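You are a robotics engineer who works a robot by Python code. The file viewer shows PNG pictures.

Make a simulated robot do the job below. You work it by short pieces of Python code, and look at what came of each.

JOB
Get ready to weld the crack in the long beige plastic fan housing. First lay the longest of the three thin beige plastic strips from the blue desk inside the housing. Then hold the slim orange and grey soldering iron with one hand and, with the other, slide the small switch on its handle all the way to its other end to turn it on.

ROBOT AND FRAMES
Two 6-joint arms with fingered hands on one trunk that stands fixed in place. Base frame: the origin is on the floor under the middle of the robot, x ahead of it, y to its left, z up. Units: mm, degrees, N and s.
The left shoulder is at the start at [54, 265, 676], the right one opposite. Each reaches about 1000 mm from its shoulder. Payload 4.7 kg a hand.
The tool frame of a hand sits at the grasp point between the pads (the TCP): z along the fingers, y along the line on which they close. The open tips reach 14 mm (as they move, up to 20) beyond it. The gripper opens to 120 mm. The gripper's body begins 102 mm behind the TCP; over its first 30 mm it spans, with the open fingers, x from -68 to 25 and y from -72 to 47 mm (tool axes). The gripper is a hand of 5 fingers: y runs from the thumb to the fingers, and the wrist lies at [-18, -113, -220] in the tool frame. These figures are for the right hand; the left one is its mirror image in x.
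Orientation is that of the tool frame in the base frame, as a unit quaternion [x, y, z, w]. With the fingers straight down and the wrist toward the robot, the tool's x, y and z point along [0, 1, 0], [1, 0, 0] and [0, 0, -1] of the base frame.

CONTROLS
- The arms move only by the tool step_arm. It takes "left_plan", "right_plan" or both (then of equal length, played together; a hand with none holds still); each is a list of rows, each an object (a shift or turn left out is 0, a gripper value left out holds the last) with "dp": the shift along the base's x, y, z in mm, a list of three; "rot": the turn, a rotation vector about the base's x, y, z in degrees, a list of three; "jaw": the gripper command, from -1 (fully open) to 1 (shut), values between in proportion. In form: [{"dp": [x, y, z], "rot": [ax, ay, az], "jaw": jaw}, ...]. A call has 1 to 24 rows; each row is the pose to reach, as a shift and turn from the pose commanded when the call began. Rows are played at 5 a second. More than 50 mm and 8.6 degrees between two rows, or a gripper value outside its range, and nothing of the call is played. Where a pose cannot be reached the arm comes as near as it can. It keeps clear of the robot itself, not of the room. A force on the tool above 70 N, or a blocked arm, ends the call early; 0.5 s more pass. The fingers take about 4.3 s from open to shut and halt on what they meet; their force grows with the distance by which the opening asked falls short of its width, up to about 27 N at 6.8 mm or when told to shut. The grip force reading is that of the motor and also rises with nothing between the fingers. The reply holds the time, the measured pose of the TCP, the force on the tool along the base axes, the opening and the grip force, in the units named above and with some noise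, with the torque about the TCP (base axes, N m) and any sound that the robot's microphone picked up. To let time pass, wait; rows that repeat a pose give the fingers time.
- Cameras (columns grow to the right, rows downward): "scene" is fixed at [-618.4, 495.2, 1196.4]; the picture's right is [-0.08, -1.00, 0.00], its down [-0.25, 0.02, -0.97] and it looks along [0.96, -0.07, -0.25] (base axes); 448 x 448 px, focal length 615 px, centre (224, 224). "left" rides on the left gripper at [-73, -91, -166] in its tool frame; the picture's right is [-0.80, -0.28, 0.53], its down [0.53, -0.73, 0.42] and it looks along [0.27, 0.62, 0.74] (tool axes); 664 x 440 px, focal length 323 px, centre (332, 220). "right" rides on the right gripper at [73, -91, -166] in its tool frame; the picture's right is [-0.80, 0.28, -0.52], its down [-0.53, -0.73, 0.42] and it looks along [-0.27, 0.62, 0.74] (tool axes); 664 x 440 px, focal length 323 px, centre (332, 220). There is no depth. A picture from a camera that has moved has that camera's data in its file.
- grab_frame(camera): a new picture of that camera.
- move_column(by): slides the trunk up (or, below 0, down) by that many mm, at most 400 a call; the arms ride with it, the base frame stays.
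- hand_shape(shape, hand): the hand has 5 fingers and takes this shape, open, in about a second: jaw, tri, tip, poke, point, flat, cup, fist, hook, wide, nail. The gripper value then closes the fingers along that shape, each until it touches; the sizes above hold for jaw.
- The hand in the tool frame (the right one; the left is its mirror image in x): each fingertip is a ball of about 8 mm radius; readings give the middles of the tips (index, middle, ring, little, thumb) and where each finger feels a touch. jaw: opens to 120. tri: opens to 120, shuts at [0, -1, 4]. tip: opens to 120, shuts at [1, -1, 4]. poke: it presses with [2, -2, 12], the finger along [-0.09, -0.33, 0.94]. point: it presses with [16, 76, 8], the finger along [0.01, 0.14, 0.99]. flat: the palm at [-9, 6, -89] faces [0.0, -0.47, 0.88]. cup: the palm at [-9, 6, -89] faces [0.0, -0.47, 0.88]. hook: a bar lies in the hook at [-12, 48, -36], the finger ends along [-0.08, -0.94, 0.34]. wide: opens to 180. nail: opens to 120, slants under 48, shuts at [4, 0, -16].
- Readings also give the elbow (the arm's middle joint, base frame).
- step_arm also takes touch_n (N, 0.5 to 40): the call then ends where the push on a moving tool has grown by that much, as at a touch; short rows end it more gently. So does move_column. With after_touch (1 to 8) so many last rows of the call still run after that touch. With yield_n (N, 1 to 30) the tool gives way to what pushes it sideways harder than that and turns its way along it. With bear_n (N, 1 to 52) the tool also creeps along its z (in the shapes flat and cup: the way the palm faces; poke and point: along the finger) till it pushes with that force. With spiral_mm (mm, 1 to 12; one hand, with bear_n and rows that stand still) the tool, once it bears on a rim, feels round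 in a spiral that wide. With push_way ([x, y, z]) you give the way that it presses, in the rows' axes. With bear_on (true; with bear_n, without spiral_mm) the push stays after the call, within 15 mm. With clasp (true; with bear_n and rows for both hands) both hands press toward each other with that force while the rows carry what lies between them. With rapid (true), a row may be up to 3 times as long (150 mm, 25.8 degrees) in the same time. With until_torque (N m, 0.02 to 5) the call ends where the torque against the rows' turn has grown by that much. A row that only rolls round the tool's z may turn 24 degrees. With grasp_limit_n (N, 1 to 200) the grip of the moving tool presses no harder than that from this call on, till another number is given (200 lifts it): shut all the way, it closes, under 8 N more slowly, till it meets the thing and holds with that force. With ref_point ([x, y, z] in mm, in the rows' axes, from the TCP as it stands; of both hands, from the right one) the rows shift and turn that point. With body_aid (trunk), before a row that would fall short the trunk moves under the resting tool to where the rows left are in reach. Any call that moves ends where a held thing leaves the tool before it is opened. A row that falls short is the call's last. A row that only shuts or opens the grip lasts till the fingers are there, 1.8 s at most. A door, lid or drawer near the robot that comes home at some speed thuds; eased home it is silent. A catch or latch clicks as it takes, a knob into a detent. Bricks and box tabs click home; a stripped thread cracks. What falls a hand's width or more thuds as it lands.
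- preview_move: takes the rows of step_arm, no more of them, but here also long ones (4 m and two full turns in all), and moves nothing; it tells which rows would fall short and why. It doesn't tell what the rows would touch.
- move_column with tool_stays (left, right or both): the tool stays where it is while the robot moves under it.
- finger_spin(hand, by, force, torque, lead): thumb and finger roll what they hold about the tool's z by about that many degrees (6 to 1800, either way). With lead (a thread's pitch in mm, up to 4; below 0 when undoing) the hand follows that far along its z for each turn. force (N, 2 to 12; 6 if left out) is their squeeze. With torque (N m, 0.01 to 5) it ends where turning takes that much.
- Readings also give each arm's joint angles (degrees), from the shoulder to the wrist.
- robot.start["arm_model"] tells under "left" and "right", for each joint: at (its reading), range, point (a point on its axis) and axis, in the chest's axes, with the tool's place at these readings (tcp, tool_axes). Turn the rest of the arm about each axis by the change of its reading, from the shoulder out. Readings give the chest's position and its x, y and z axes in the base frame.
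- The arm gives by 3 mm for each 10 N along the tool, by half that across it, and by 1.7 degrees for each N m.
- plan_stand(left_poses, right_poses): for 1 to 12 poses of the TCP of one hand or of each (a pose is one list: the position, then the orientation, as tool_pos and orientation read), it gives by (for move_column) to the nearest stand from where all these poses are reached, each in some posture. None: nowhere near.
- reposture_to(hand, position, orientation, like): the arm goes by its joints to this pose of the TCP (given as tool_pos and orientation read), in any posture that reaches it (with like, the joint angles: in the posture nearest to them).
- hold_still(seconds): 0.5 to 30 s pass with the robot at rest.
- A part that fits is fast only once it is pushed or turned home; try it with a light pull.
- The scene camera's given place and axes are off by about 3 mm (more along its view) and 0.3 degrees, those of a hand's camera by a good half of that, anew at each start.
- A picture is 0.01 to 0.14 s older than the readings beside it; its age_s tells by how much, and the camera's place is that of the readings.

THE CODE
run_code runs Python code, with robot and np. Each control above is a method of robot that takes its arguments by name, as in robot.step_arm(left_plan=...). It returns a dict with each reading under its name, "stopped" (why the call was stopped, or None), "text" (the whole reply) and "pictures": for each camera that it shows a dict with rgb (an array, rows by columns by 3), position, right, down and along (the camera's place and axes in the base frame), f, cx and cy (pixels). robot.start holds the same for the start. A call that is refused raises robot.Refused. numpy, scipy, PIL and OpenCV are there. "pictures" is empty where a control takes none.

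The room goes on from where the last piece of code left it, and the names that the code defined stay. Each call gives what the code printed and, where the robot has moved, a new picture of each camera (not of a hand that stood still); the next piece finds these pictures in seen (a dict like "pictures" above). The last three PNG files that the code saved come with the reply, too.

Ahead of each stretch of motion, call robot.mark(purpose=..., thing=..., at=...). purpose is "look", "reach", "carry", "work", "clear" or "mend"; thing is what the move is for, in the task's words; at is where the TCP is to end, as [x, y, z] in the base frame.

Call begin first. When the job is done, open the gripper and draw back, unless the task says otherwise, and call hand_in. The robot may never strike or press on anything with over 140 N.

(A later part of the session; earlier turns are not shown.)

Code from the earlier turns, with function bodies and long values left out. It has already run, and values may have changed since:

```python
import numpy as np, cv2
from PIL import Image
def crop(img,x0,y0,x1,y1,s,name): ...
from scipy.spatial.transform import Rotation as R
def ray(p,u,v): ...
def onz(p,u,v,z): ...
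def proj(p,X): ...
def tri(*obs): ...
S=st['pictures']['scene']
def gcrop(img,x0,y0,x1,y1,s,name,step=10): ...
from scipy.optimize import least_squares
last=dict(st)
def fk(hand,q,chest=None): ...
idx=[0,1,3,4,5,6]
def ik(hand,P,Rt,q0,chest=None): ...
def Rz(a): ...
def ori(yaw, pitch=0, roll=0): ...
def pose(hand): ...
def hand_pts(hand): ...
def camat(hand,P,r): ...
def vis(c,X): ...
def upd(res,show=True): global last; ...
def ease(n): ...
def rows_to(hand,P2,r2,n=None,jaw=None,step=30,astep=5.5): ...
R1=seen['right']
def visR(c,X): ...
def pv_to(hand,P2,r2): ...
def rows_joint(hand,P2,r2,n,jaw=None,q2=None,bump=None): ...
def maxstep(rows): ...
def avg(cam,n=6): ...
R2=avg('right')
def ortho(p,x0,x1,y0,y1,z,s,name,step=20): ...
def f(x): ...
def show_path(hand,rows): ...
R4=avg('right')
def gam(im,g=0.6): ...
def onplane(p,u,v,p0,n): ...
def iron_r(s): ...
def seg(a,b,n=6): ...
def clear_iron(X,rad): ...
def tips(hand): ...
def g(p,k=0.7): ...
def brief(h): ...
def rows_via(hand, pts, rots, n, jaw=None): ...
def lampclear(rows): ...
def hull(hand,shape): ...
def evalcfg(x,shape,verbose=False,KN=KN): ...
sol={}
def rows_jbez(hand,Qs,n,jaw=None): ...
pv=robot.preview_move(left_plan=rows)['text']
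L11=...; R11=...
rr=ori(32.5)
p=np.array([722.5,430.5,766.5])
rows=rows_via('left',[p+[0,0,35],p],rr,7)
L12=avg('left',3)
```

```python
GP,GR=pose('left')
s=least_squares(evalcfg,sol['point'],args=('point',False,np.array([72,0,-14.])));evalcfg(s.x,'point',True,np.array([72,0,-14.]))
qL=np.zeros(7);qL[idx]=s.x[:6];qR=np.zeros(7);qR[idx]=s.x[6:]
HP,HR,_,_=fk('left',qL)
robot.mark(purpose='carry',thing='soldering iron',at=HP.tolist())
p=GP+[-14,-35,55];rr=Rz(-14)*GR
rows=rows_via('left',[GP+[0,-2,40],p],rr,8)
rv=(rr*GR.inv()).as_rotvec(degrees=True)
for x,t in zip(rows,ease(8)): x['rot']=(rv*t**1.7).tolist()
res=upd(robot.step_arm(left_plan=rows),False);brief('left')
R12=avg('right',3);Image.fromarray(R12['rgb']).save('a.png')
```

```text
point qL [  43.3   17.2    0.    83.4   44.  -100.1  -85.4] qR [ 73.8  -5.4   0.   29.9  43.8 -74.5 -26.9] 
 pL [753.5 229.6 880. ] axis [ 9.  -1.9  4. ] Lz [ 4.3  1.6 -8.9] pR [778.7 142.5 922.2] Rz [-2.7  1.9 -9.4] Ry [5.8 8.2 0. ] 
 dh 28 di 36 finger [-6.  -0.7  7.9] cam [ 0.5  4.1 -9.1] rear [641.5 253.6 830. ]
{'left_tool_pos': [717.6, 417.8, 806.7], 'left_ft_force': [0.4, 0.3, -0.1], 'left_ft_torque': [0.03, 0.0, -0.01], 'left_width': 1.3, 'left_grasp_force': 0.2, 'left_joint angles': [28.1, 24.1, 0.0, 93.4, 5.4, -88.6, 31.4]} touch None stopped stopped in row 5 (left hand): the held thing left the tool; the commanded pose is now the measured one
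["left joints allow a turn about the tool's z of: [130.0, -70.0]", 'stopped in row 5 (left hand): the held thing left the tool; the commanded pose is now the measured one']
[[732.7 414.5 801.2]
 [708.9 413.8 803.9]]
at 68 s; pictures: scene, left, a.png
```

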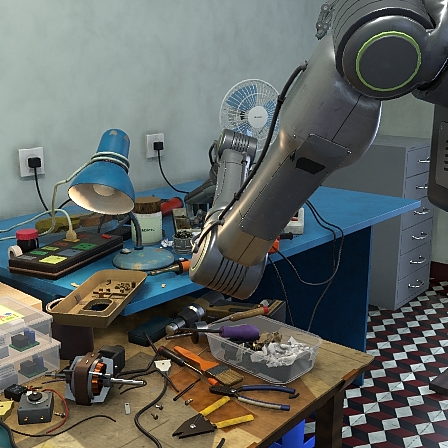

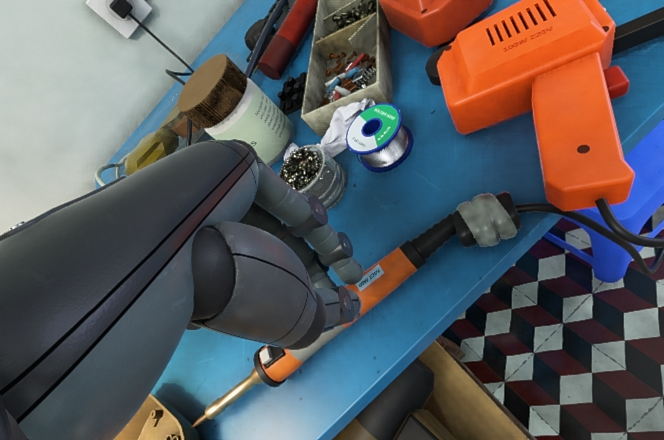

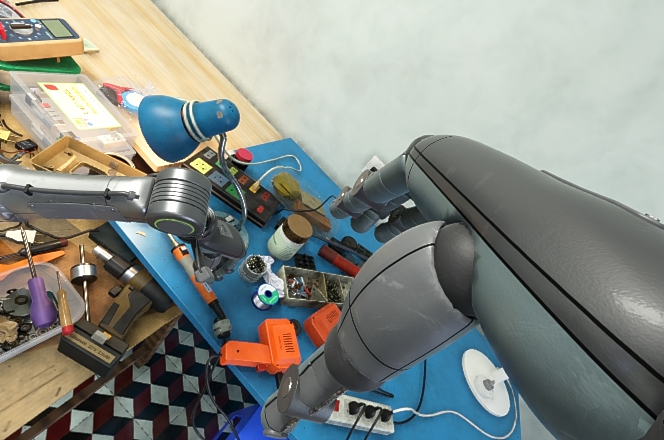

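```python
L13=avg('left',4);_=ortho(g(L13,.8),600,820,290,610,762.5,4,'a.png',10)
R13=avg('right');gcrop(gam(R13['rgb'],.8),130,200,290,380,5,'c.png')
gcrop(gam(L13['rgb'],.7),230,320,320,400,10,'b.png',5)
print(res['text'])
```

```text
time_s: 67.8
left_tool_pos: [717.6, 417.8, 806.7]
left_orientation: [0.527, 0.85, 0.002, -0.001]
left_ft_force: [0.4, 0.3, -0.1]
left_ft_torque: [0.03, 0.0, -0.01]
left_width: 1.3
left_grasp_force: 0.2
left_shape: tri
left_fingertips: [[-9.7, 12.0, 5.5], [10.8, 8.2, 5.1], [29.9, -9.0, -67.8], [43.9, -10.3, -74.4], [0.3, -9.6, 2.8]]
left_joint angles: [28.1, 24.1, 0.0, 93.4, 5.4, -88.6, 31.4]
left_elbow: [311.1, 418.5, 894.0]
right_tool_pos: [654.1, 139.6, 1238.2]
right_orientation: [0.191, 0.973, 0.13, 0.026]
right_ft_force: [-0.7, -0.1, 0.9]
right_ft_torque: [0.0, -0.02, 0.01]
right_width: 119.6
right_grasp_force: 0.0
right_shape: jaw
right_fingertips: [[7.5, 67.9, 3.9], [-12.8, 68.7, 4.4], [-33.1, 68.2, -0.1], [-51.6, 66.1, -21.7], [0.1, -69.1, 3.3]]
right_joint angles: [77.2, -4.0, 0.0, 87.6, 45.3, -105.2, -7.8]
right_elbow: [488.2, -129.3, 1136.5]
left joints allow a turn about the tool's z of: [130.0, -70.0]
trunk travel left (down, up): [-696.0, 244.0]
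chest position: [6.4, 1.8, 1218.4]
chest axes: [[1.0, 0.0, -0.0047], [0.0, 1.0, -0.0017], [0.0047, 0.0017, 1.0]]
stopped in row 5 (left hand): the held thing left the tool; the commanded pose is now the measured one
at 68 s; pictures: a.png, c.png, b.png
```

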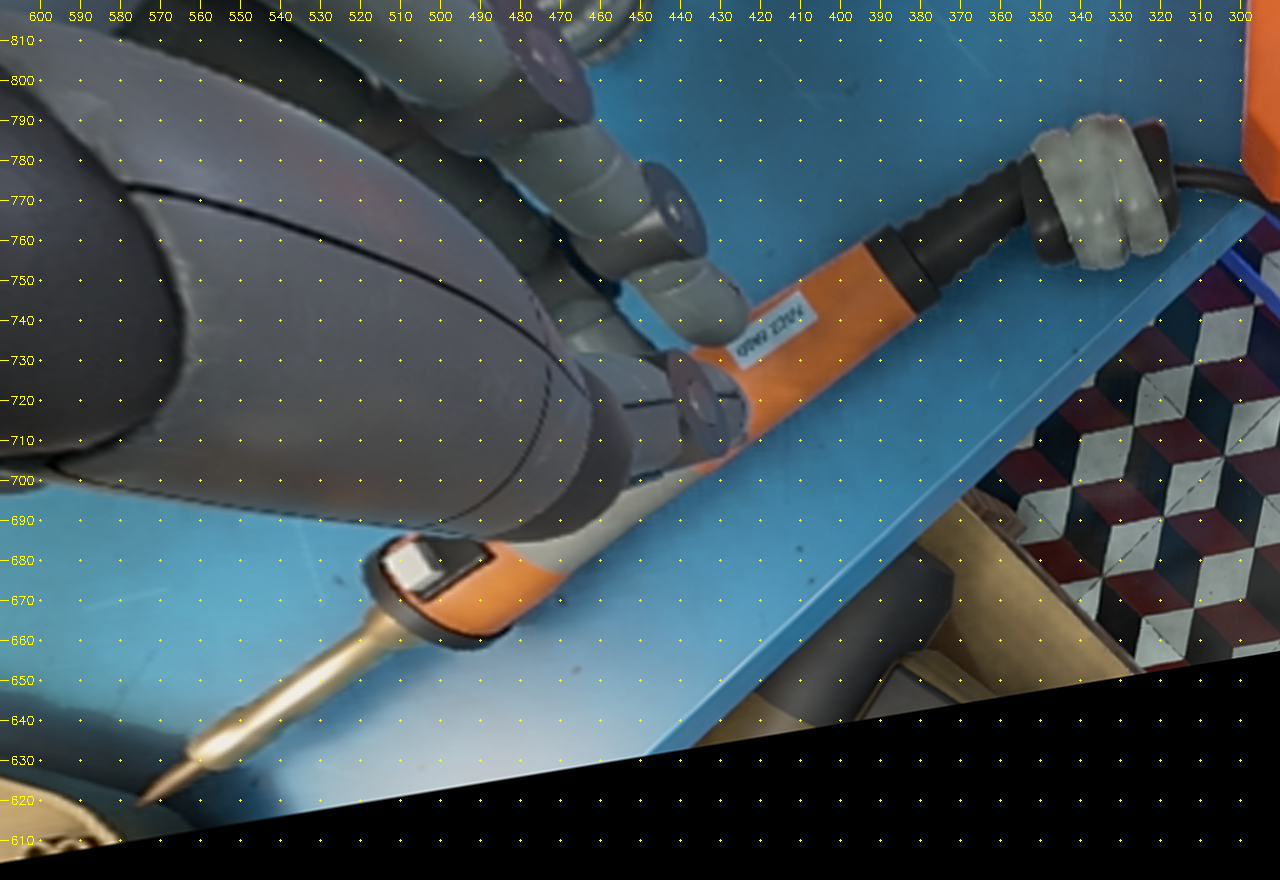

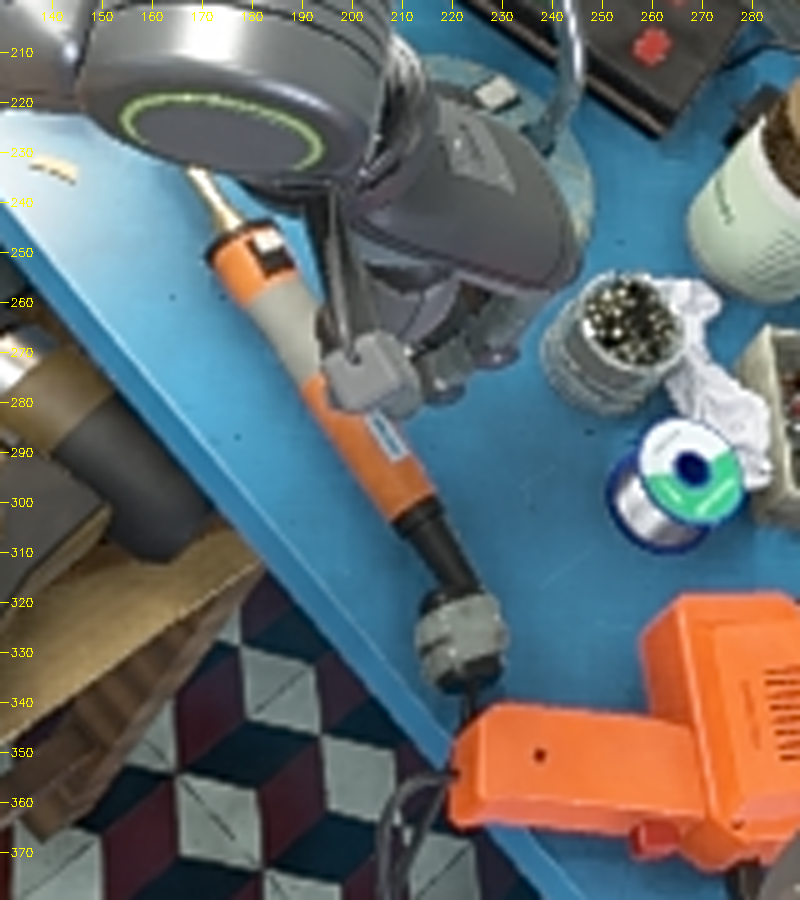

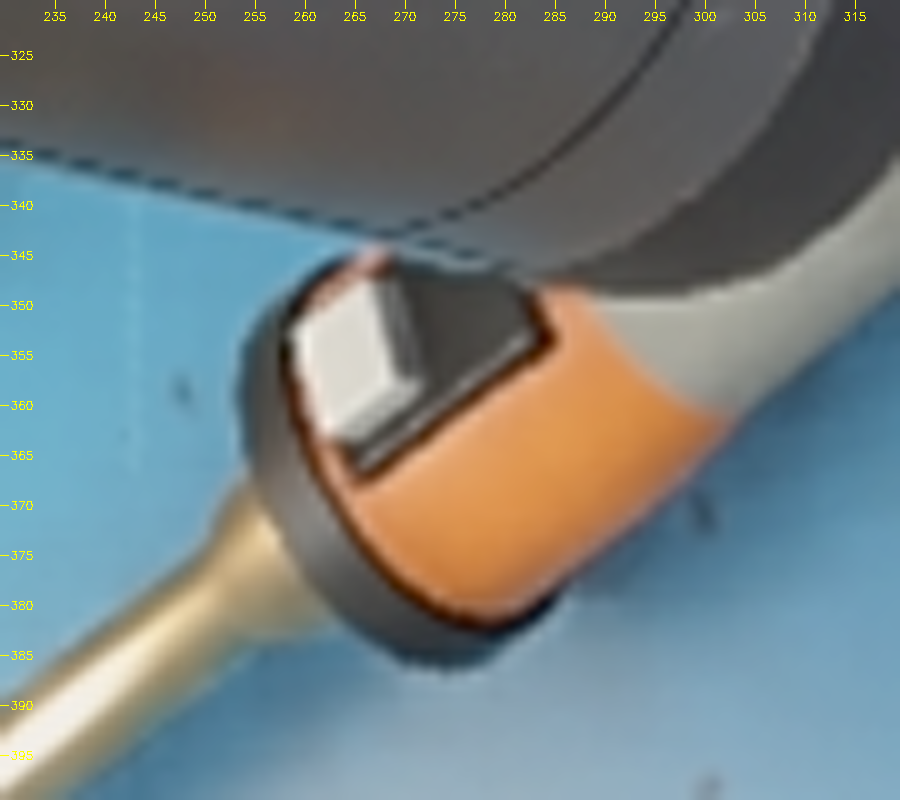

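```python
P,r=pose('left');rr=ori(35,3,0);p=np.array([719.7,430.5,768.])
robot.mark(purpose='mend',thing='soldering iron',at=[719.7,430.5,760])
rows=rows_via('left',[p+[0,0,44],p+[0,0,38],p],rr,11,jaw=0.27)
res=upd(robot.step_arm(left_plan=rows),False);brief('left')
P,r=pose('left');d=p-P
res=upd(robot.step_arm(left_plan=[dict(dp=[d[0],d[1],-z]) for z in (3,5,6.2,7.4,8.6,9.8,11,12)],touch_n=2.0),False);brief('left');print(last['left_fingertips'])
L12=avg('left',3);_=ortho(g(L12,.8),660,800,350,500,762.5,6,'a.png',10)
```

```text
{'left_tool_pos': [719.8, 430.9, 768.3], 'left_ft_force': [-0.9, 0.2, -0.1], 'left_ft_torque': [0.01, 0.0, -0.01], 'left_width': 43.8, 'left_grasp_force': 0.1, 'left_joint angles': [26.0, 21.1, 0.0, 89.8, -3.5, -83.6, 38.8]} touch None stopped None
["left joints allow a turn about the tool's z of: [140.0, -110.0]"]
[[750.1 439.2 765. ]
 [694.1 413.  763.9]]
{'left_tool_pos': [719.3, 429.2, 761.4], 'left_ft_force': [-0.5, 0.3, 2.7], 'left_ft_torque': [-0.05, 0.04, 0.02], 'left_width': 43.0, 'left_grasp_force': 0.0, 'left_joint angles': [25.8, 20.8, 0.0, 89.0, -3.7, -82.8, 38.9]} touch [None, None, None, None, [-3.7, -35.4, 14.5]] stopped stopped in row 6 (left hand): the force on the tool changed by as much as was asked; the commanded pose now lies on the row's line, as far along as the tool got
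["left joints allow a turn about the tool's z of: [140.0, -110.0]", "stopped in row 6 (left hand): the force on the tool changed by as much as was asked; the commanded pose now lies on the row's line, as far along as the tool got"]
[[749.6 437.5 758. ]
 [693.9 411.9 756.5]]
[[-10.6, 29.4, 4.8], [10.1, 30.1, 5.6], [30.5, -8.2, -66.5], [43.9, -10.3, -74.4], [0.4, -30.9, 3.4]]
at 73 s; pictures: scene, left, a.png
```

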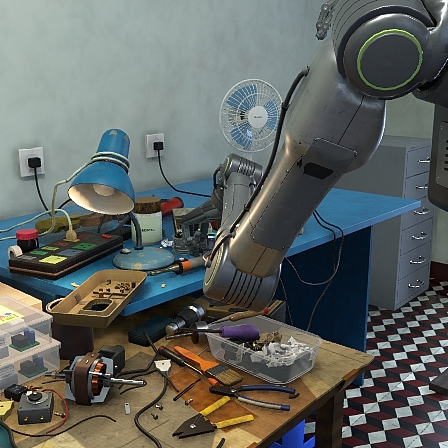

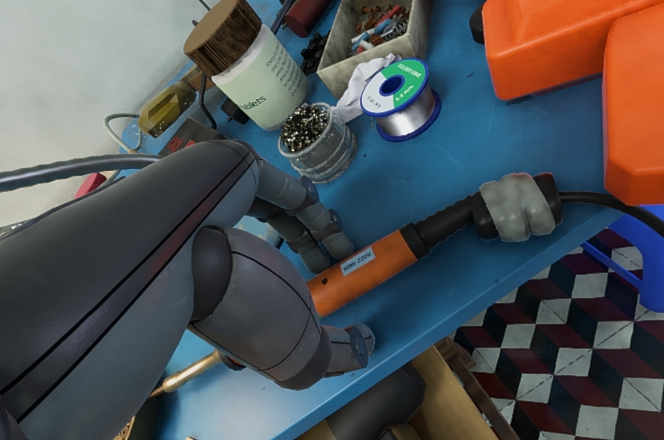

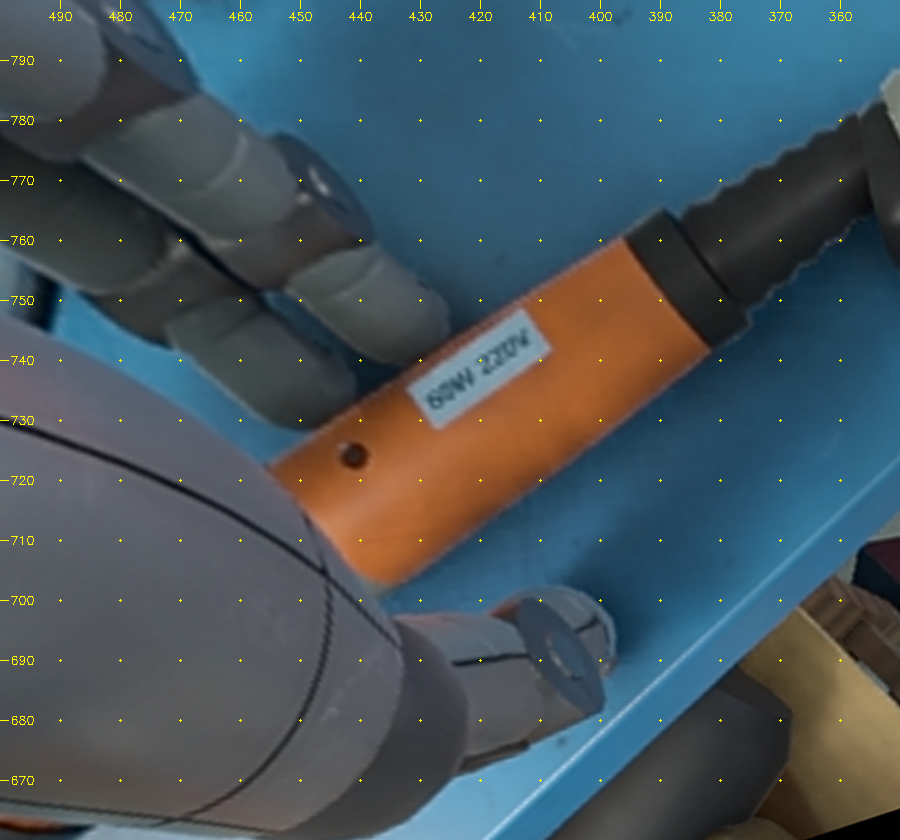

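```python
res=upd(robot.step_arm(left_plan=[dict(dp=[0.5,1.2,0],jaw=1)]+[dict(dp=[0.5,1.2,0],jaw=1)]*3),False);brief('left');print(last['left_fingertips'])
L14=avg('left',3);gcrop(gam(L14['rgb'],.7),260,160,480,380,4,'a.png')
```

```text
{'left_tool_pos': [719.6, 430.7, 760.2], 'left_ft_force': [0.8, 0.0, 1.0], 'left_ft_torque': [0.02, 0.01, 0.02], 'left_width': 21.7, 'left_grasp_force': 18.9, 'left_joint angles': [25.7, 20.9, 0.0, 89.1, -3.7, -82.7, 38.9]} touch [[-10.8, 11.2, 3.5], None, None, None, [-2.3, -19.3, 8.4]] stopped None
["left joints allow a turn about the tool's z of: [130.0, -110.0]"]
[[739.5 433.  755.6]
 [702.6 418.4 755.9]]
[[-9.6, 17.3, 5.5], [9.9, 19.2, 4.0], [30.5, -8.2, -66.5], [43.9, -10.3, -74.4], [-0.3, -21.2, 3.2]]
at 74 s; pictures: scene, left, a.png
```

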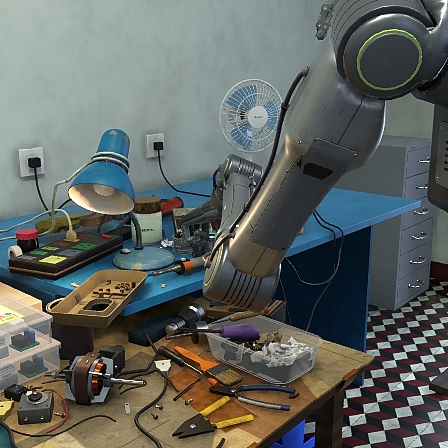

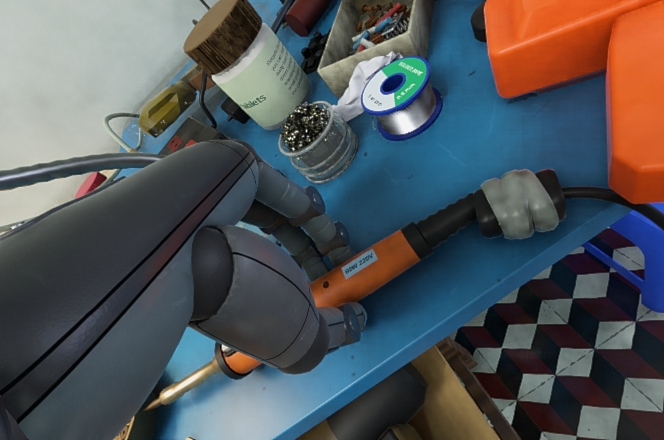

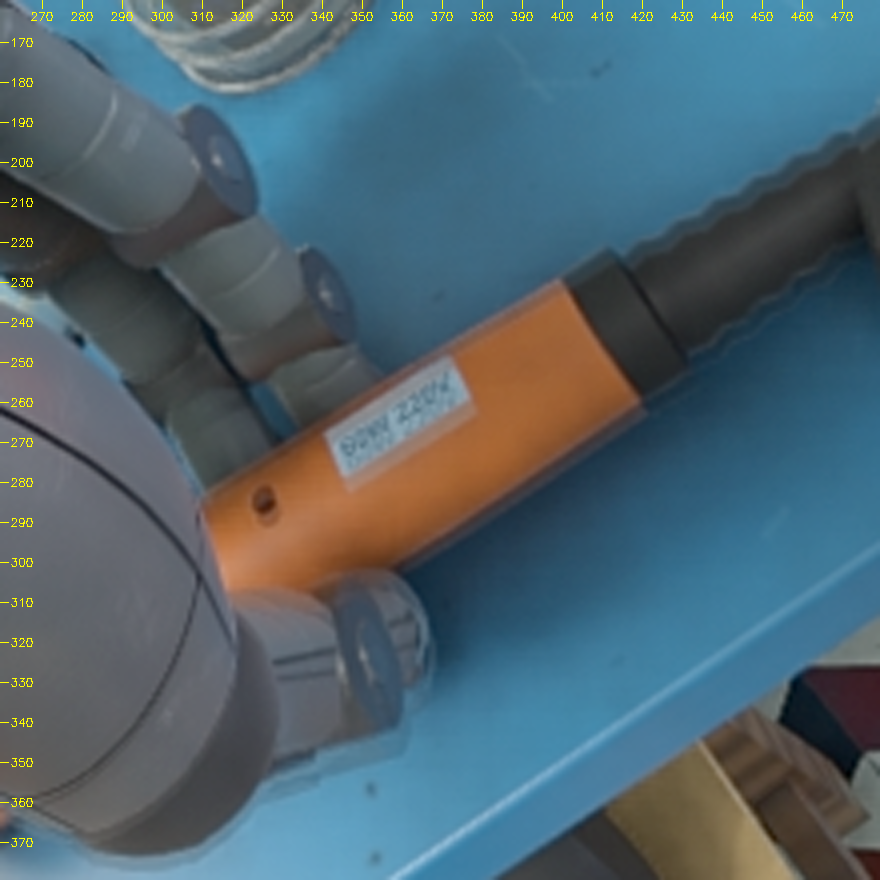

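```python
res=upd(robot.hold_still(seconds=0.5),False);brief('left');print(last['left_fingertips'])
GP,GR=pose('left')
robot.mark(purpose='carry',thing='soldering iron',at=HP.tolist())
res=upd(robot.step_arm(left_plan=[dict(dp=[0.3*z,-0.35*z,z]) for z in (2,5,8,12,12,12)]),False);brief('left');print(last['left_fingertips'])
L14=avg('left',3);gcrop(gam(L14['rgb'],.7),260,160,480,380,4,'a.png')
```

```text
{'left_tool_pos': [720.8, 431.1, 760.5], 'left_ft_force': [0.0, 0.5, -0.8], 'left_ft_torque': [0.05, -0.01, 0.0], 'left_width': 18.2, 'left_grasp_force': 26.7, 'left_joint angles': [25.7, 20.8, 0.0, 89.1, -3.8, -82.6, 38.9]} touch [[-10.4, 12.9, 1.5], [9.2, 12.1, 2.7], None, None, [0.7, -11.0, 1.1]] stopped None
[]
[[741.8 433.6 757. ]
 [708.1 421.1 756.6]]
[[-10.0, 18.4, 4.4], [10.6, 17.0, 3.1], [28.9, -6.4, -75.1], [43.3, -6.8, -82.8], [-0.9, -16.3, 3.1]]
{'left_tool_pos': [725.1, 427.5, 773.7], 'left_ft_force': [0.5, 0.8, -1.3], 'left_ft_torque': [0.11, 0.08, 0.05], 'left_width': 17.4, 'left_grasp_force': 26.5, 'left_joint angles': [26.7, 20.8, 0.0, 89.6, -3.9, -84.3, 38.7]} touch [[-9.9, 13.4, 2.8], [11.1, 10.9, 3.2], None, None, [-0.3, -11.1, 0.9]] stopped None
["left joints allow a turn about the tool's z of: [140.0, -110.0]"]
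[[746.1 430.1 770.3]
 [711.6 418.1 769.5]]
[[-10.0, 18.4, 4.4], [10.6, 17.0, 3.1], [29.8, -5.4, -77.9], [44.0, -6.9, -83.9], [0.1, -16.6, 3.3]]
at 76 s; pictures: scene, left, a.png
```

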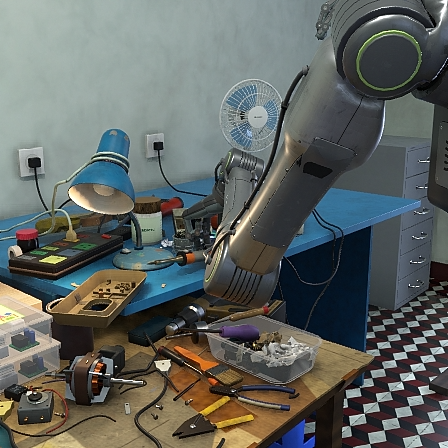

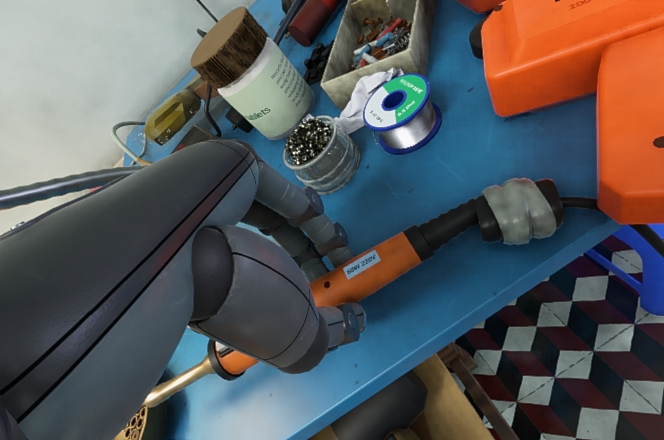

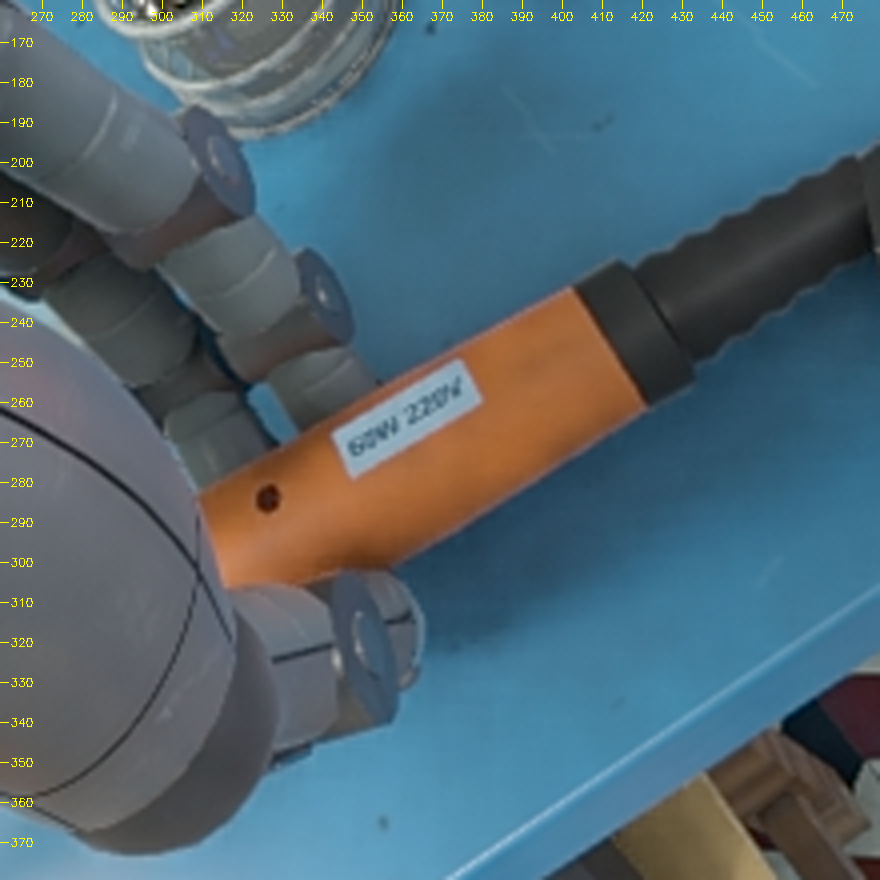

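```python
print(res['text'])
R14=avg('right');S14=avg('scene')
gcrop(gam(R14['rgb'],.7),170,290,300,440,6,'a.png')
gcrop(gam(L14['rgb'],.6),450,130,664,300,5,'b.png')
gcrop(gam(R1['rgb'],.6),40,200,280,340,5,'c.png')
```

```text
time_s: 76.5
left_tool_pos: [725.1, 427.5, 773.7]
left_orientation: [0.46, 0.887, 0.024, 0.011]
left_ft_force: [0.5, 0.8, -1.3]
left_mean force: [-0.62, 0.5, -2.14]
left_ft_torque: [0.11, 0.08, 0.05]
left_width: 17.4
left_grasp_force: 26.5
left_shape: tri
left_fingertips: [[-10.0, 18.4, 4.4], [10.6, 17.0, 3.1], [29.8, -5.4, -77.9], [44.0, -6.9, -83.9], [0.1, -16.6, 3.3]]
left_touch: [[-9.9, 13.4, 2.8], [11.1, 10.9, 3.2], -, -, [-0.3, -11.1, 0.9]]
left_joint angles: [26.7, 20.8, 0.0, 89.6, -3.9, -84.3, 38.7]
left_elbow: [300.4, 399.8, 880.8]
right_tool_pos: [654.3, 139.7, 1238.1]
right_orientation: [0.191, 0.973, 0.13, 0.026]
right_ft_force: [-0.2, -0.2, -0.1]
right_mean force: [-0.11, -0.23, 0.11]
right_ft_torque: [0.0, 0.01, 0.04]
right_width: 119.6
right_grasp_force: 0.1
right_shape: jaw
right_fingertips: [[7.5, 67.9, 3.9], [-12.8, 68.7, 4.4], [-33.1, 68.2, -0.1], [-51.6, 66.1, -21.7], [0.1, -69.1, 3.3]]
right_joint angles: [77.2, -4.0, 0.0, 87.6, 45.3, -105.2, -7.7]
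right_elbow: [488.2, -129.3, 1136.5]
left joints allow a turn about the tool's z of: [140.0, -110.0]
trunk travel left (down, up): [-696.0, 244.0]
chest position: [6.7, 2.0, 1218.4]
chest axes: [[1.0, 0.0, -0.005], [0.0, 1.0, -0.0018], [0.005, 0.0018, 1.0]]
at 76 s; pictures: a.png, b.png, c.png
```

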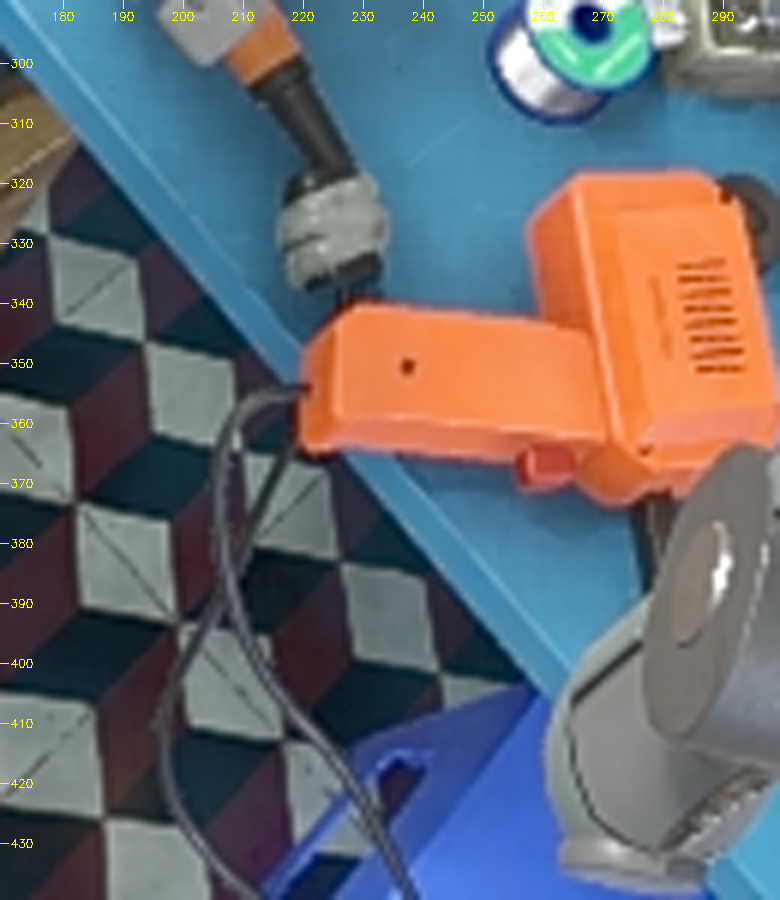

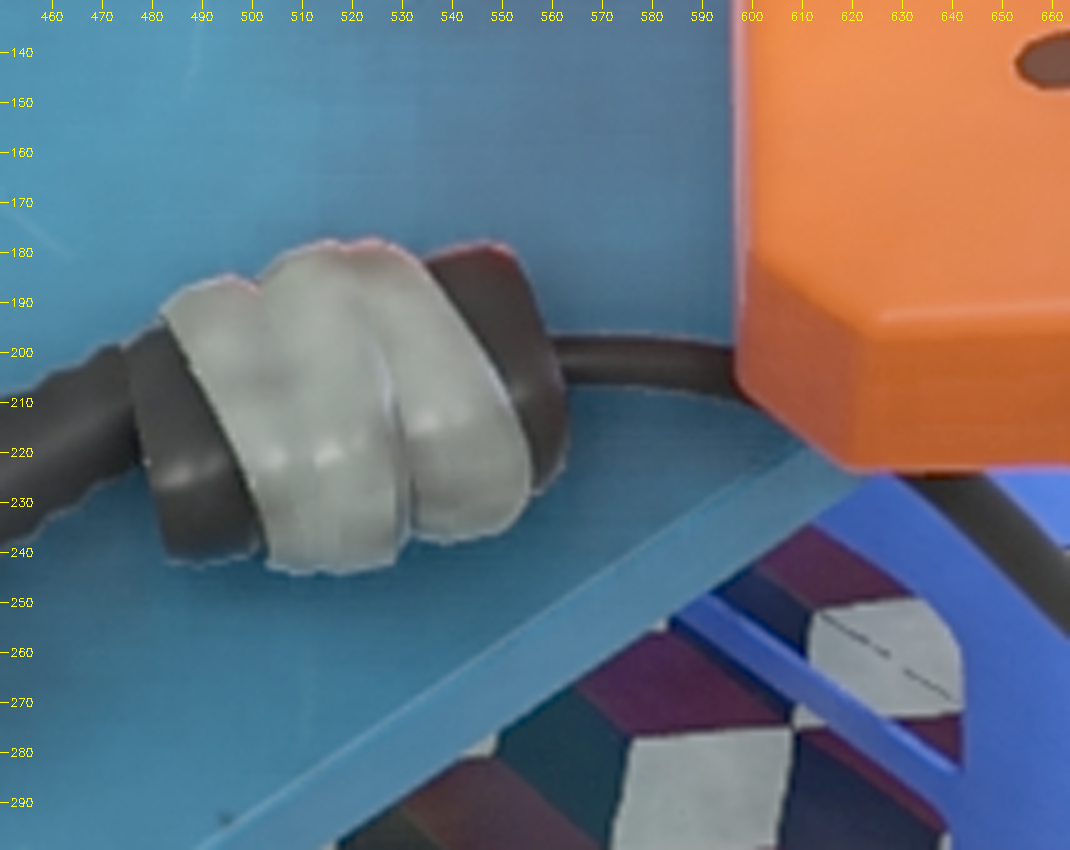

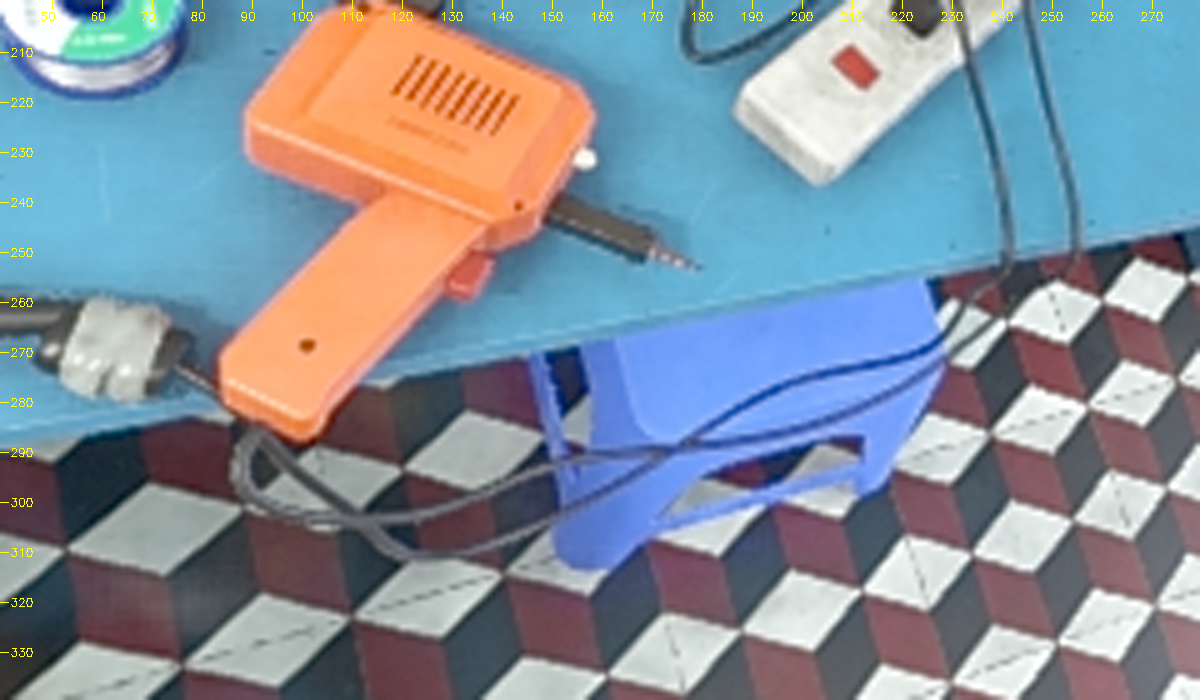

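```python
P,r=pose('left');p=P+[-10,-6,8];rr=Rz(-24)*r
rows=rows_via('left',[P+[-6,-1,0],p],rr,8)
res=upd(robot.step_arm(left_plan=rows),False);brief('left');print(last['left_fingertips'])
R14=avg('right',3);gcrop(gam(R14['rgb'],.8),80,180,330,440,4,'a.png',20)
```

```text
{'left_tool_pos': [715.0, 420.7, 781.6], 'left_ft_force': [-0.4, 1.2, -1.5], 'left_ft_torque': [0.01, -0.01, -0.01], 'left_width': 17.3, 'left_grasp_force': 27.0, 'left_joint angles': [23.7, 26.9, 0.0, 93.0, 15.8, -76.9, 18.6]} touch [[-10.1, 11.6, 1.1], [11.3, 12.0, 3.0], None, None, [1.3, -10.7, 1.4]] stopped None
["left joints allow a turn about the tool's z of: [120.0, -90.0]"]
[[733.9 414.8 778.8]
 [697.5 418.1 778. ]]
[[-9.4, 17.2, 3.8], [10.6, 17.0, 3.1], [29.8, -5.4, -77.9], [44.0, -6.9, -83.9], [0.8, -17.9, 2.6]]
at 78 s; pictures: scene, left, a.png
```

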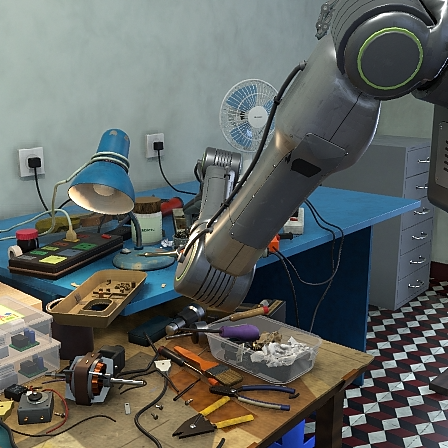

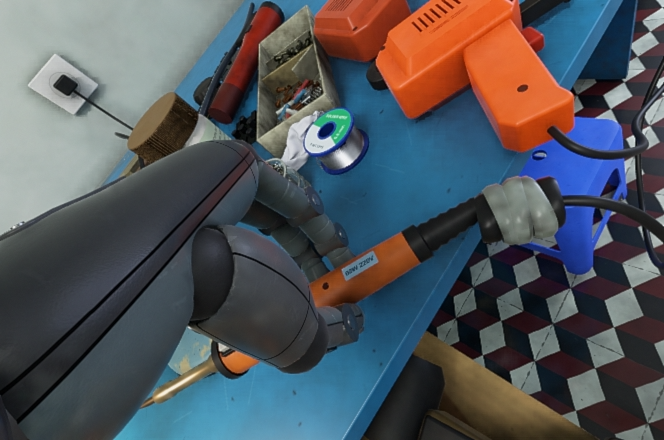

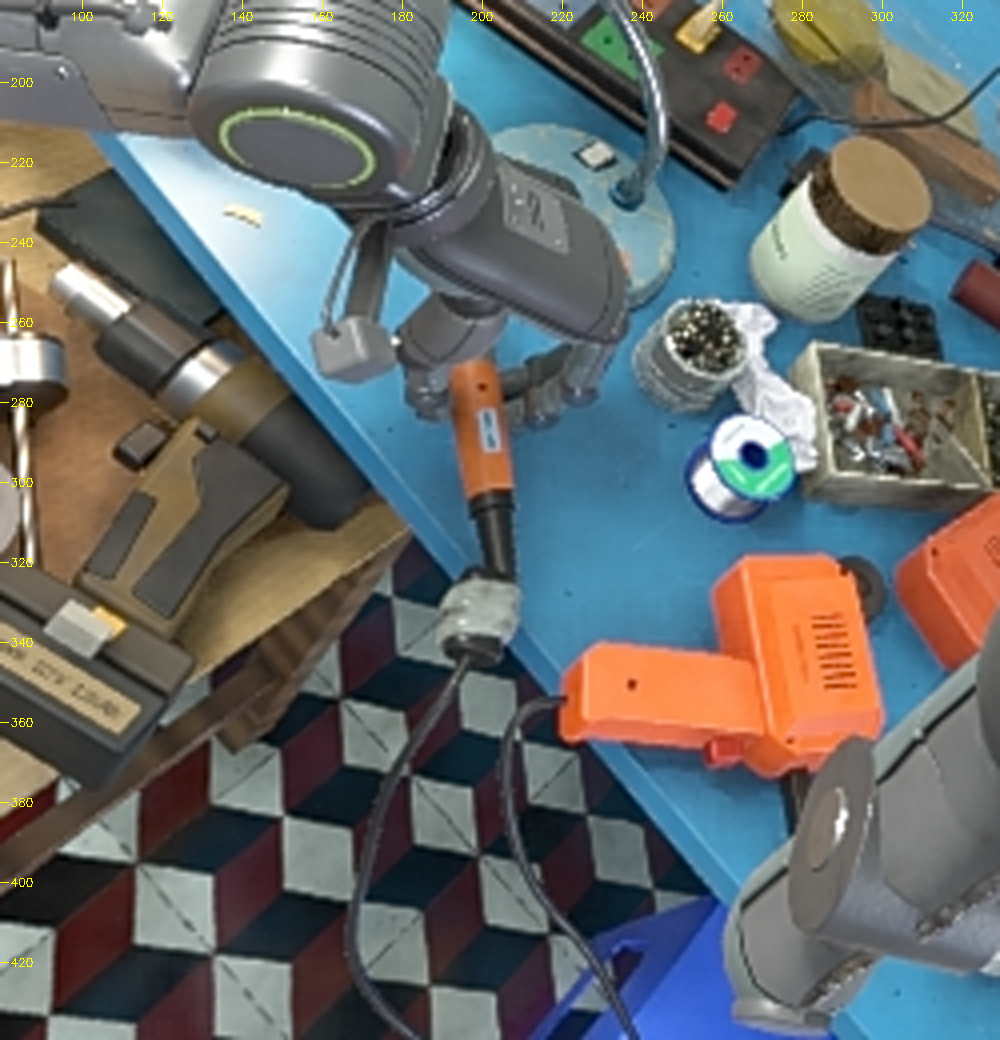

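```python
KN=np.array([72,0,-17.])
def ev2(x):
    qL=np.zeros(7);qL[idx]=x[:6];pL=fk('left',qL)[0]
    return np.r_[evalcfg(x,'point',False,KN),max(46-x[8],0),0.1*(pL[0]-715),0.1*(pL[1]-175)]
s=least_squares(ev2,sol['point']);evalcfg(s.x,'point',True,KN)
qL=np.zeros(7);qL[idx]=s.x[:6];qR=np.zeros(7);qR[idx]=s.x[6:]
HP,HR,ptL,_=fk('left',qL);SP,SR,ptR,_=fk('right',qR);print(ptL[[3,5]],ptR[[3,5]])
P,r=pose('left');MP,MR=P,r
rows=rows_via('left',[P+[-8,-30,75],[700,280,875],HP],HR,24);print(maxstep(rows))
rv=(HR*r.inv()).as_rotvec(degrees=True)
for x,t in zip(rows,ease(24)): x['rot']=(rv*t**1.25).tolist()
print(maxstep(rows),min(lampclear(rows)))
q=last['left_joint angles']
for x in rows[1::2]:
    rr=R.from_rotvec(x['rot'],degrees=True)*r;p=P+x['dp'];q,e=ik('left',p,rr,q)
    print(p,'tip',p+rr.apply([180,0,0]),'rear',p+rr.apply([-128,-15,0]),'el',fk('left',q)[2][3],q[4:])
print(robot.preview_move(left_plan=rows)['text'])
```

```text
point qL [  39.7   13.6    0.    90.6   46.7 -100.1  -75.9] qR [ 68.3  -5.    0.   45.9  36.7 -90.1 -22.2] 
 pL [716.9 177.9 877.3] axis [ 9.2 -0.9  3.8] Lz [ 3.8  0.6 -9.2] pR [747.1  98.3 931.6] Rz [-3.1  0.6 -9.5] Ry [ 5.4  8.3 -1.2] 
 dh 28 di 39 finger [-6.  -0.8  8. ] cam [ 0.4  4.2 -9.1] rear [601.8 189.4 830. ]
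[[ 385.5  332.   920.9]
 [ 655.6  275.5 1097.4]] [[ 474.9 -141.8 1072.5]
 [ 768.6  -18.9 1149.6]]
(np.float64(14.9), np.float64(5.6))
(np.float64(14.9), np.float64(6.0)) 129
[713.8 415.4 792.7] tip [686.9 593.4 794.4] rear [718.1 286.6 790.7] el [283.1 448.  886.6] [ 17.1 -77.7  16.5]
[712.2 406.5 806.3] tip [700.3 586.  811.5] rear [705.8 277.9 801.5] el [284.7 450.5 888.9] [ 19.5 -78.5  12.4]
[710.4 393.2 820.6] tip [719.6 572.6 831.1] rear [689.  266.4 811.9] el [287.2 451.8 891.2] [ 22.6 -79.2   6.5]
[708.7 375.1 834.4] tip [744.1 550.7 851.8] rear [669.  253.3 820.7] el [291.5 450.6 893.1] [ 26.4 -80.1  -1.1]
[707.4 352.5 846.6] tip [772.1 518.6 872.2] rear [647.6 240.1 827. ] el [298.2 445.6 894.7] [ 30.6 -81.1 -10.2]
[706.6 326.3 856.7] tip [801.  475.7 891.3] rear [627.  228.3 830.8] el [307.8 436.1 896. ] [ 34.9 -82.8 -20.3]
[706.6 297.8 864.5] tip [828.  423.4 908.1] rear [609.8 219.1 832.4] el [320.2 422.2 897.7] [ 38.8 -85.1 -31. ]
[707.6 268.6 870. ] tip [850.6 364.8 921.8] rear [597.7 212.7 832.5] el [334.5 404.4 900.2] [ 42.1 -88.1 -41.9]
[709.4 240.4 873.6] tip [867.1 304.4 932.1] rear [591.6 208.8 831.8] el [349.5 384.5 904.2] [ 44.4 -91.5 -52.3]
[711.8 215.  875.7] tip [877.1 247.3 939.1] rear [591.2 206.6 831. ] el [363.8 364.3 909.4] [ 45.9 -94.9 -61.7]
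[714.5 193.7 876.8] tip [881.7 198.3 943.3] rear [594.8 205.4 830.5] el [376.1 346.2 915.4] [ 46.6 -97.8 -69.8]
[716.9 177.9 877.3] tip [882.7 161.3 945.5] rear [599.9 204.5 830.2] el [385.5 332.  920.9] [  46.7 -100.1  -75.9]
every row is in reach
left fingertips at the last pose, as now bent (base frame): [[707.0, 163.0, 868.0], [726.0, 161.0, 876.0], [714.0, 176.0, 960.0], [724.0, 176.0, 971.0], [719.0, 195.0, 876.0]]
at 78 s; pictures: scene
```

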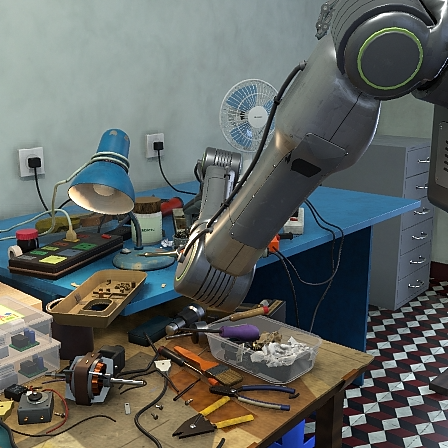

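```python
print('battery',onz(R4,103,376,690),'table edge',onz(R14,127,347,650),onz(R14,80,385,650),'box',onz(S,322,340,700))
sh=np.array([22,-38,5.]);HP2=HP+sh;SP2=SP+sh
print(ik('right',SP2,SR,qR),ik('left',HP2,HR,qL))
rows=rows_via('left',[P+[-8,-30,75],[710,270,875],HP2],HR,24)
for x,t in zip(rows,ease(24)): x['rot']=(rv*t**1.25).tolist()
pv=robot.preview_move(left_plan=rows)['text'];print(pv[:150])
if pv.startswith('every row'):
    robot.mark(purpose='carry',thing='soldering iron',at=HP2.tolist())
    res=upd(robot.step_arm(left_plan=rows),False);brief('left');print(last['left_fingertips'])
    R15=avg('right',3);Image.fromarray(R15['rgb']).save('a.png')
```

```text
battery [599.1 263.9 690. ] table edge [630.1 330.2 650. ] [572.7 262.1 650. ] box [417.  234.6 700. ]
(array([ 70.2,  -1.1,   0. ,  41.5,  39.9, -89.5, -25.7]), 3.3355692210172553e-13) (array([ 43.3,   9.7,   0. ,  85.6,  42.7, -98.8, -76.6]), 2.2302123590747487e-12)
every row is in reach
left fingertips at the last pose, as now bent (base frame): [[729.0, 125.0, 873.0], [748.0, 123.0, 881.0], [736.0, 138.0, 965.0]
{'left_tool_pos': [738.1, 140.0, 880.6], 'left_ft_force': [0.7, -0.2, -2.6], 'left_ft_torque': [-0.03, -0.03, 0.02], 'left_width': 17.3, 'left_grasp_force': 27.2, 'left_joint angles': [43.1, 9.6, 0.0, 86.2, 42.4, -99.2, -76.4]} touch [[-10.1, 12.2, 3.4], [12.0, 11.0, 2.5], None, None, [2.1, -11.1, 0.6]] stopped None
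["left joints allow a turn about the tool's z of: [30.0, -90.0]"]
[[731.  123.5 872.2]
 [740.9 157.9 880.3]]
[[-8.2, 17.6, 3.9], [12.5, 17.1, 3.6], [29.8, -5.4, -77.9], [44.0, -6.9, -83.9], [0.8, -17.9, 2.6]]
at 84 s; pictures: scene, left, a.png
```

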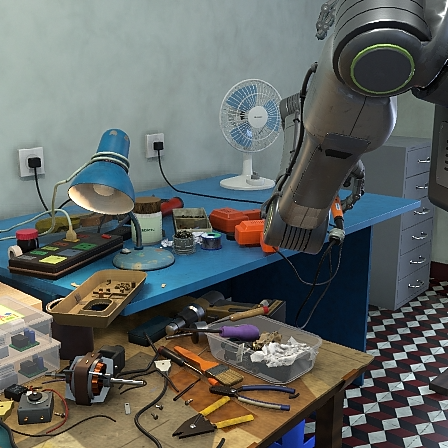

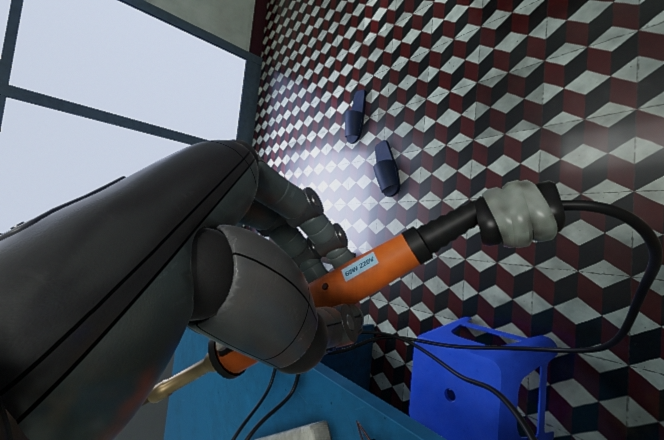

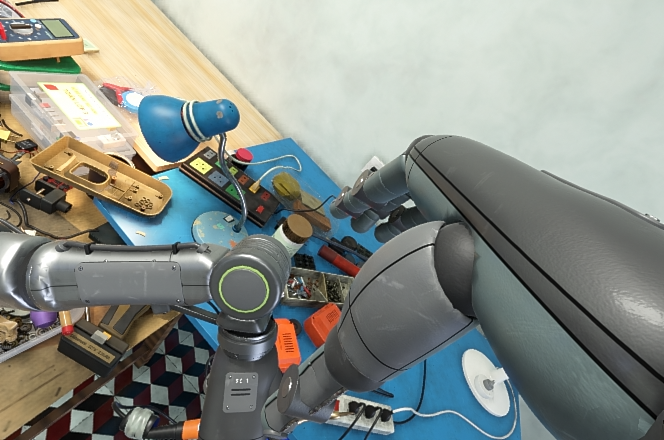

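```python
L15=avg('left',4);PL,RL=pose('left')
for nm,uv in [('tip',(146,402)),('collar',(226,360)),('end',(416.5,245)),('dot',(324.5,286))]:
    print(nm,RL.inv().apply(onplane(L15,*uv,PL,RL.apply([0,1,0]))-PL),RL.inv().apply(onplane(L15,*uv,PL+RL.apply([0,0,-1.5]),RL.apply([0,0,1]))-PL))
robot.mark(purpose='reach',thing='switch of the soldering iron',at=SP2.tolist())
res=upd(robot.hand_shape(shape='point',hand='right'),False);print(last['right_fingertips'],last['right_width'])
TIP=np.array(last['right_fingertips'][0])
def right_for(ballL,rr=None):
    rr=SR if rr is None else rr
    return PL+RL.apply(ballL)-rr.apply(TIP)
def handclear(rows):
    P,r=pose('right');cL,radL=hull('left','tri');cR,radR=hull('right','point');WL=PL+RL.apply(cL);o=[]
    cR=np.vstack([cR,TIP]);radR=np.r_[radR,8]
    I=PL+RL.apply([[s,0,-4] for s in range(-100,185,10)])
    for x in rows:
        WR=P+x['dp']+(R.from_rotvec(x.get('rot',[0,0,0]),degrees=True)*r).apply(cR)
        o.append((round((np.linalg.norm(WL[:,None]-WR[None],axis=2)-radL[:,None]-radR[None]).min()),round((np.linalg.norm(I[:,None]-WR[None],axis=2)-radR[None]).min()-13)))
    return o
P,r=pose('right');p=right_for([98,0,-60]);print(p)
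rows=rows_via('right',[[790,70,1180],p],SR,18);print(maxstep(rows),handclear(rows))
print(robot.preview_move(right_plan=rows)['text'])
```

```text
tip [179.4   0.   -1.5] [179.3  -0.   -1.5]
collar [101.5  -0.    4.9] [94.9 -3.4 -1.5]
end [-54.7   0.    0.8] [-54.9  -1.2  -1.5]
dot [  1.9   0.  -12.7] [ 7.4  6.6 -1.5]
[[16.1, 72.5, 2.3], [-12.2, -8.7, -65.6], [-29.9, -13.3, -69.1], [-44.8, -12.4, -73.3], [21.2, 38.6, -32.0]] 0.0
[779.9  57.4 979.4]
(np.float64(21.4), np.float64(2.0)) [(89, 349), (85, 338), (80, 325), (76, 311), (72, 294), (70, 276), (69, 256), (69, 235), (72, 213), (76, 190), (67, 167), (58, 144), (52, 122), (45, 101), (39, 81), (37, 63), (36, 47), (34, 35)]
every row is in reach
right fingertips at the last pose, as now bent (base frame): [[805.0, 127.0, 973.0], [805.0, 39.0, 1039.0], [818.0, 26.0, 1037.0], [831.0, 18.0, 1037.0], [794.0, 99.0, 1011.0]]
at 85 s; pictures: scene, right
```

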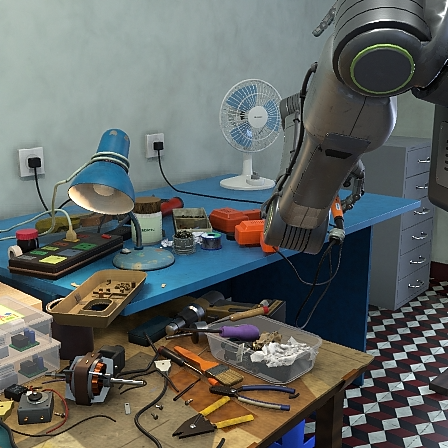

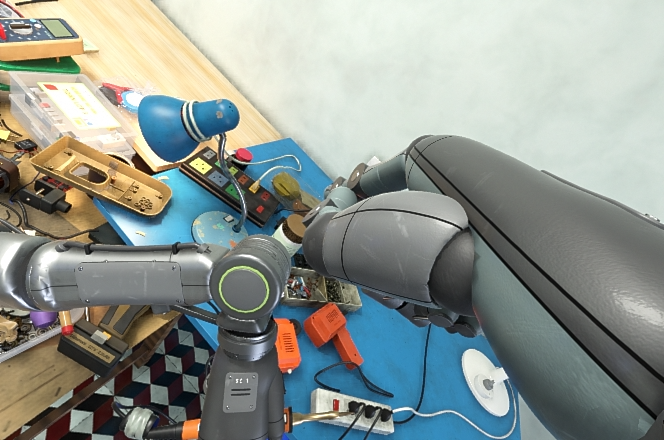

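```python
_hull=hull
def hull(hand,shape):
    c,r_=_hull(hand,shape)
    if shape=='point':
        c=np.vstack([c,[21,39,-32],[20,15,-52],[15,-15,-85]]);r_=np.r_[r_,11,13,18]
    return c,r_
P,r=pose('right');rvv=(SR*r.inv()).as_rotvec(degrees=True).tolist()
print(handclear([dict(dp=(right_for(b)-P),rot=rvv) for b in ([98,0,-60],[82,0,-26],[66,0,-26])]))
p=right_for([100,0,-55]);c=camat('right',p,SR);print(proj(c,PL+RL.apply([74,0,-18])),proj(c,p+SR.apply(TIP)))
rows=rows_via('right',[[790,70,1180],p],SR,18);print(min(handclear(rows)))
pv=robot.preview_move(right_plan=rows)['text']
if pv.startswith('every row') and min(handclear(rows))[0]>20:
    res=upd(robot.step_arm(right_plan=rows),False);brief('right')
    R16=avg('right',5);L16=avg('left',3);gcrop(gam(R16['rgb'],.7),230,130,390,270,7,'a.png')
    Image.fromarray(gam(L16['rgb'],.7)).save('b.png')
```

```text
[(27, 35), (13, 1), (-1, 1)]
[312.8 218.2] [337.1 195.2]
(28, 30)
{'right_tool_pos': [783.1, 55.5, 974.5], 'right_ft_force': [-0.2, 0.8, -0.8], 'right_ft_torque': [-0.03, -0.01, 0.0], 'right_width': 0.0, 'right_grasp_force': 0.0, 'right_joint angles': [75.2, 0.6, 0.0, 37.2, 42.1, -90.0, -25.8]} touch None stopped None
["right joints allow a turn about the tool's z of: [90.0, -10.0]"]
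[[ 807.4  122.6  967.7]
 [ 796.    95.9 1005.2]]
at 90 s; pictures: scene, right, a.png, b.png
```

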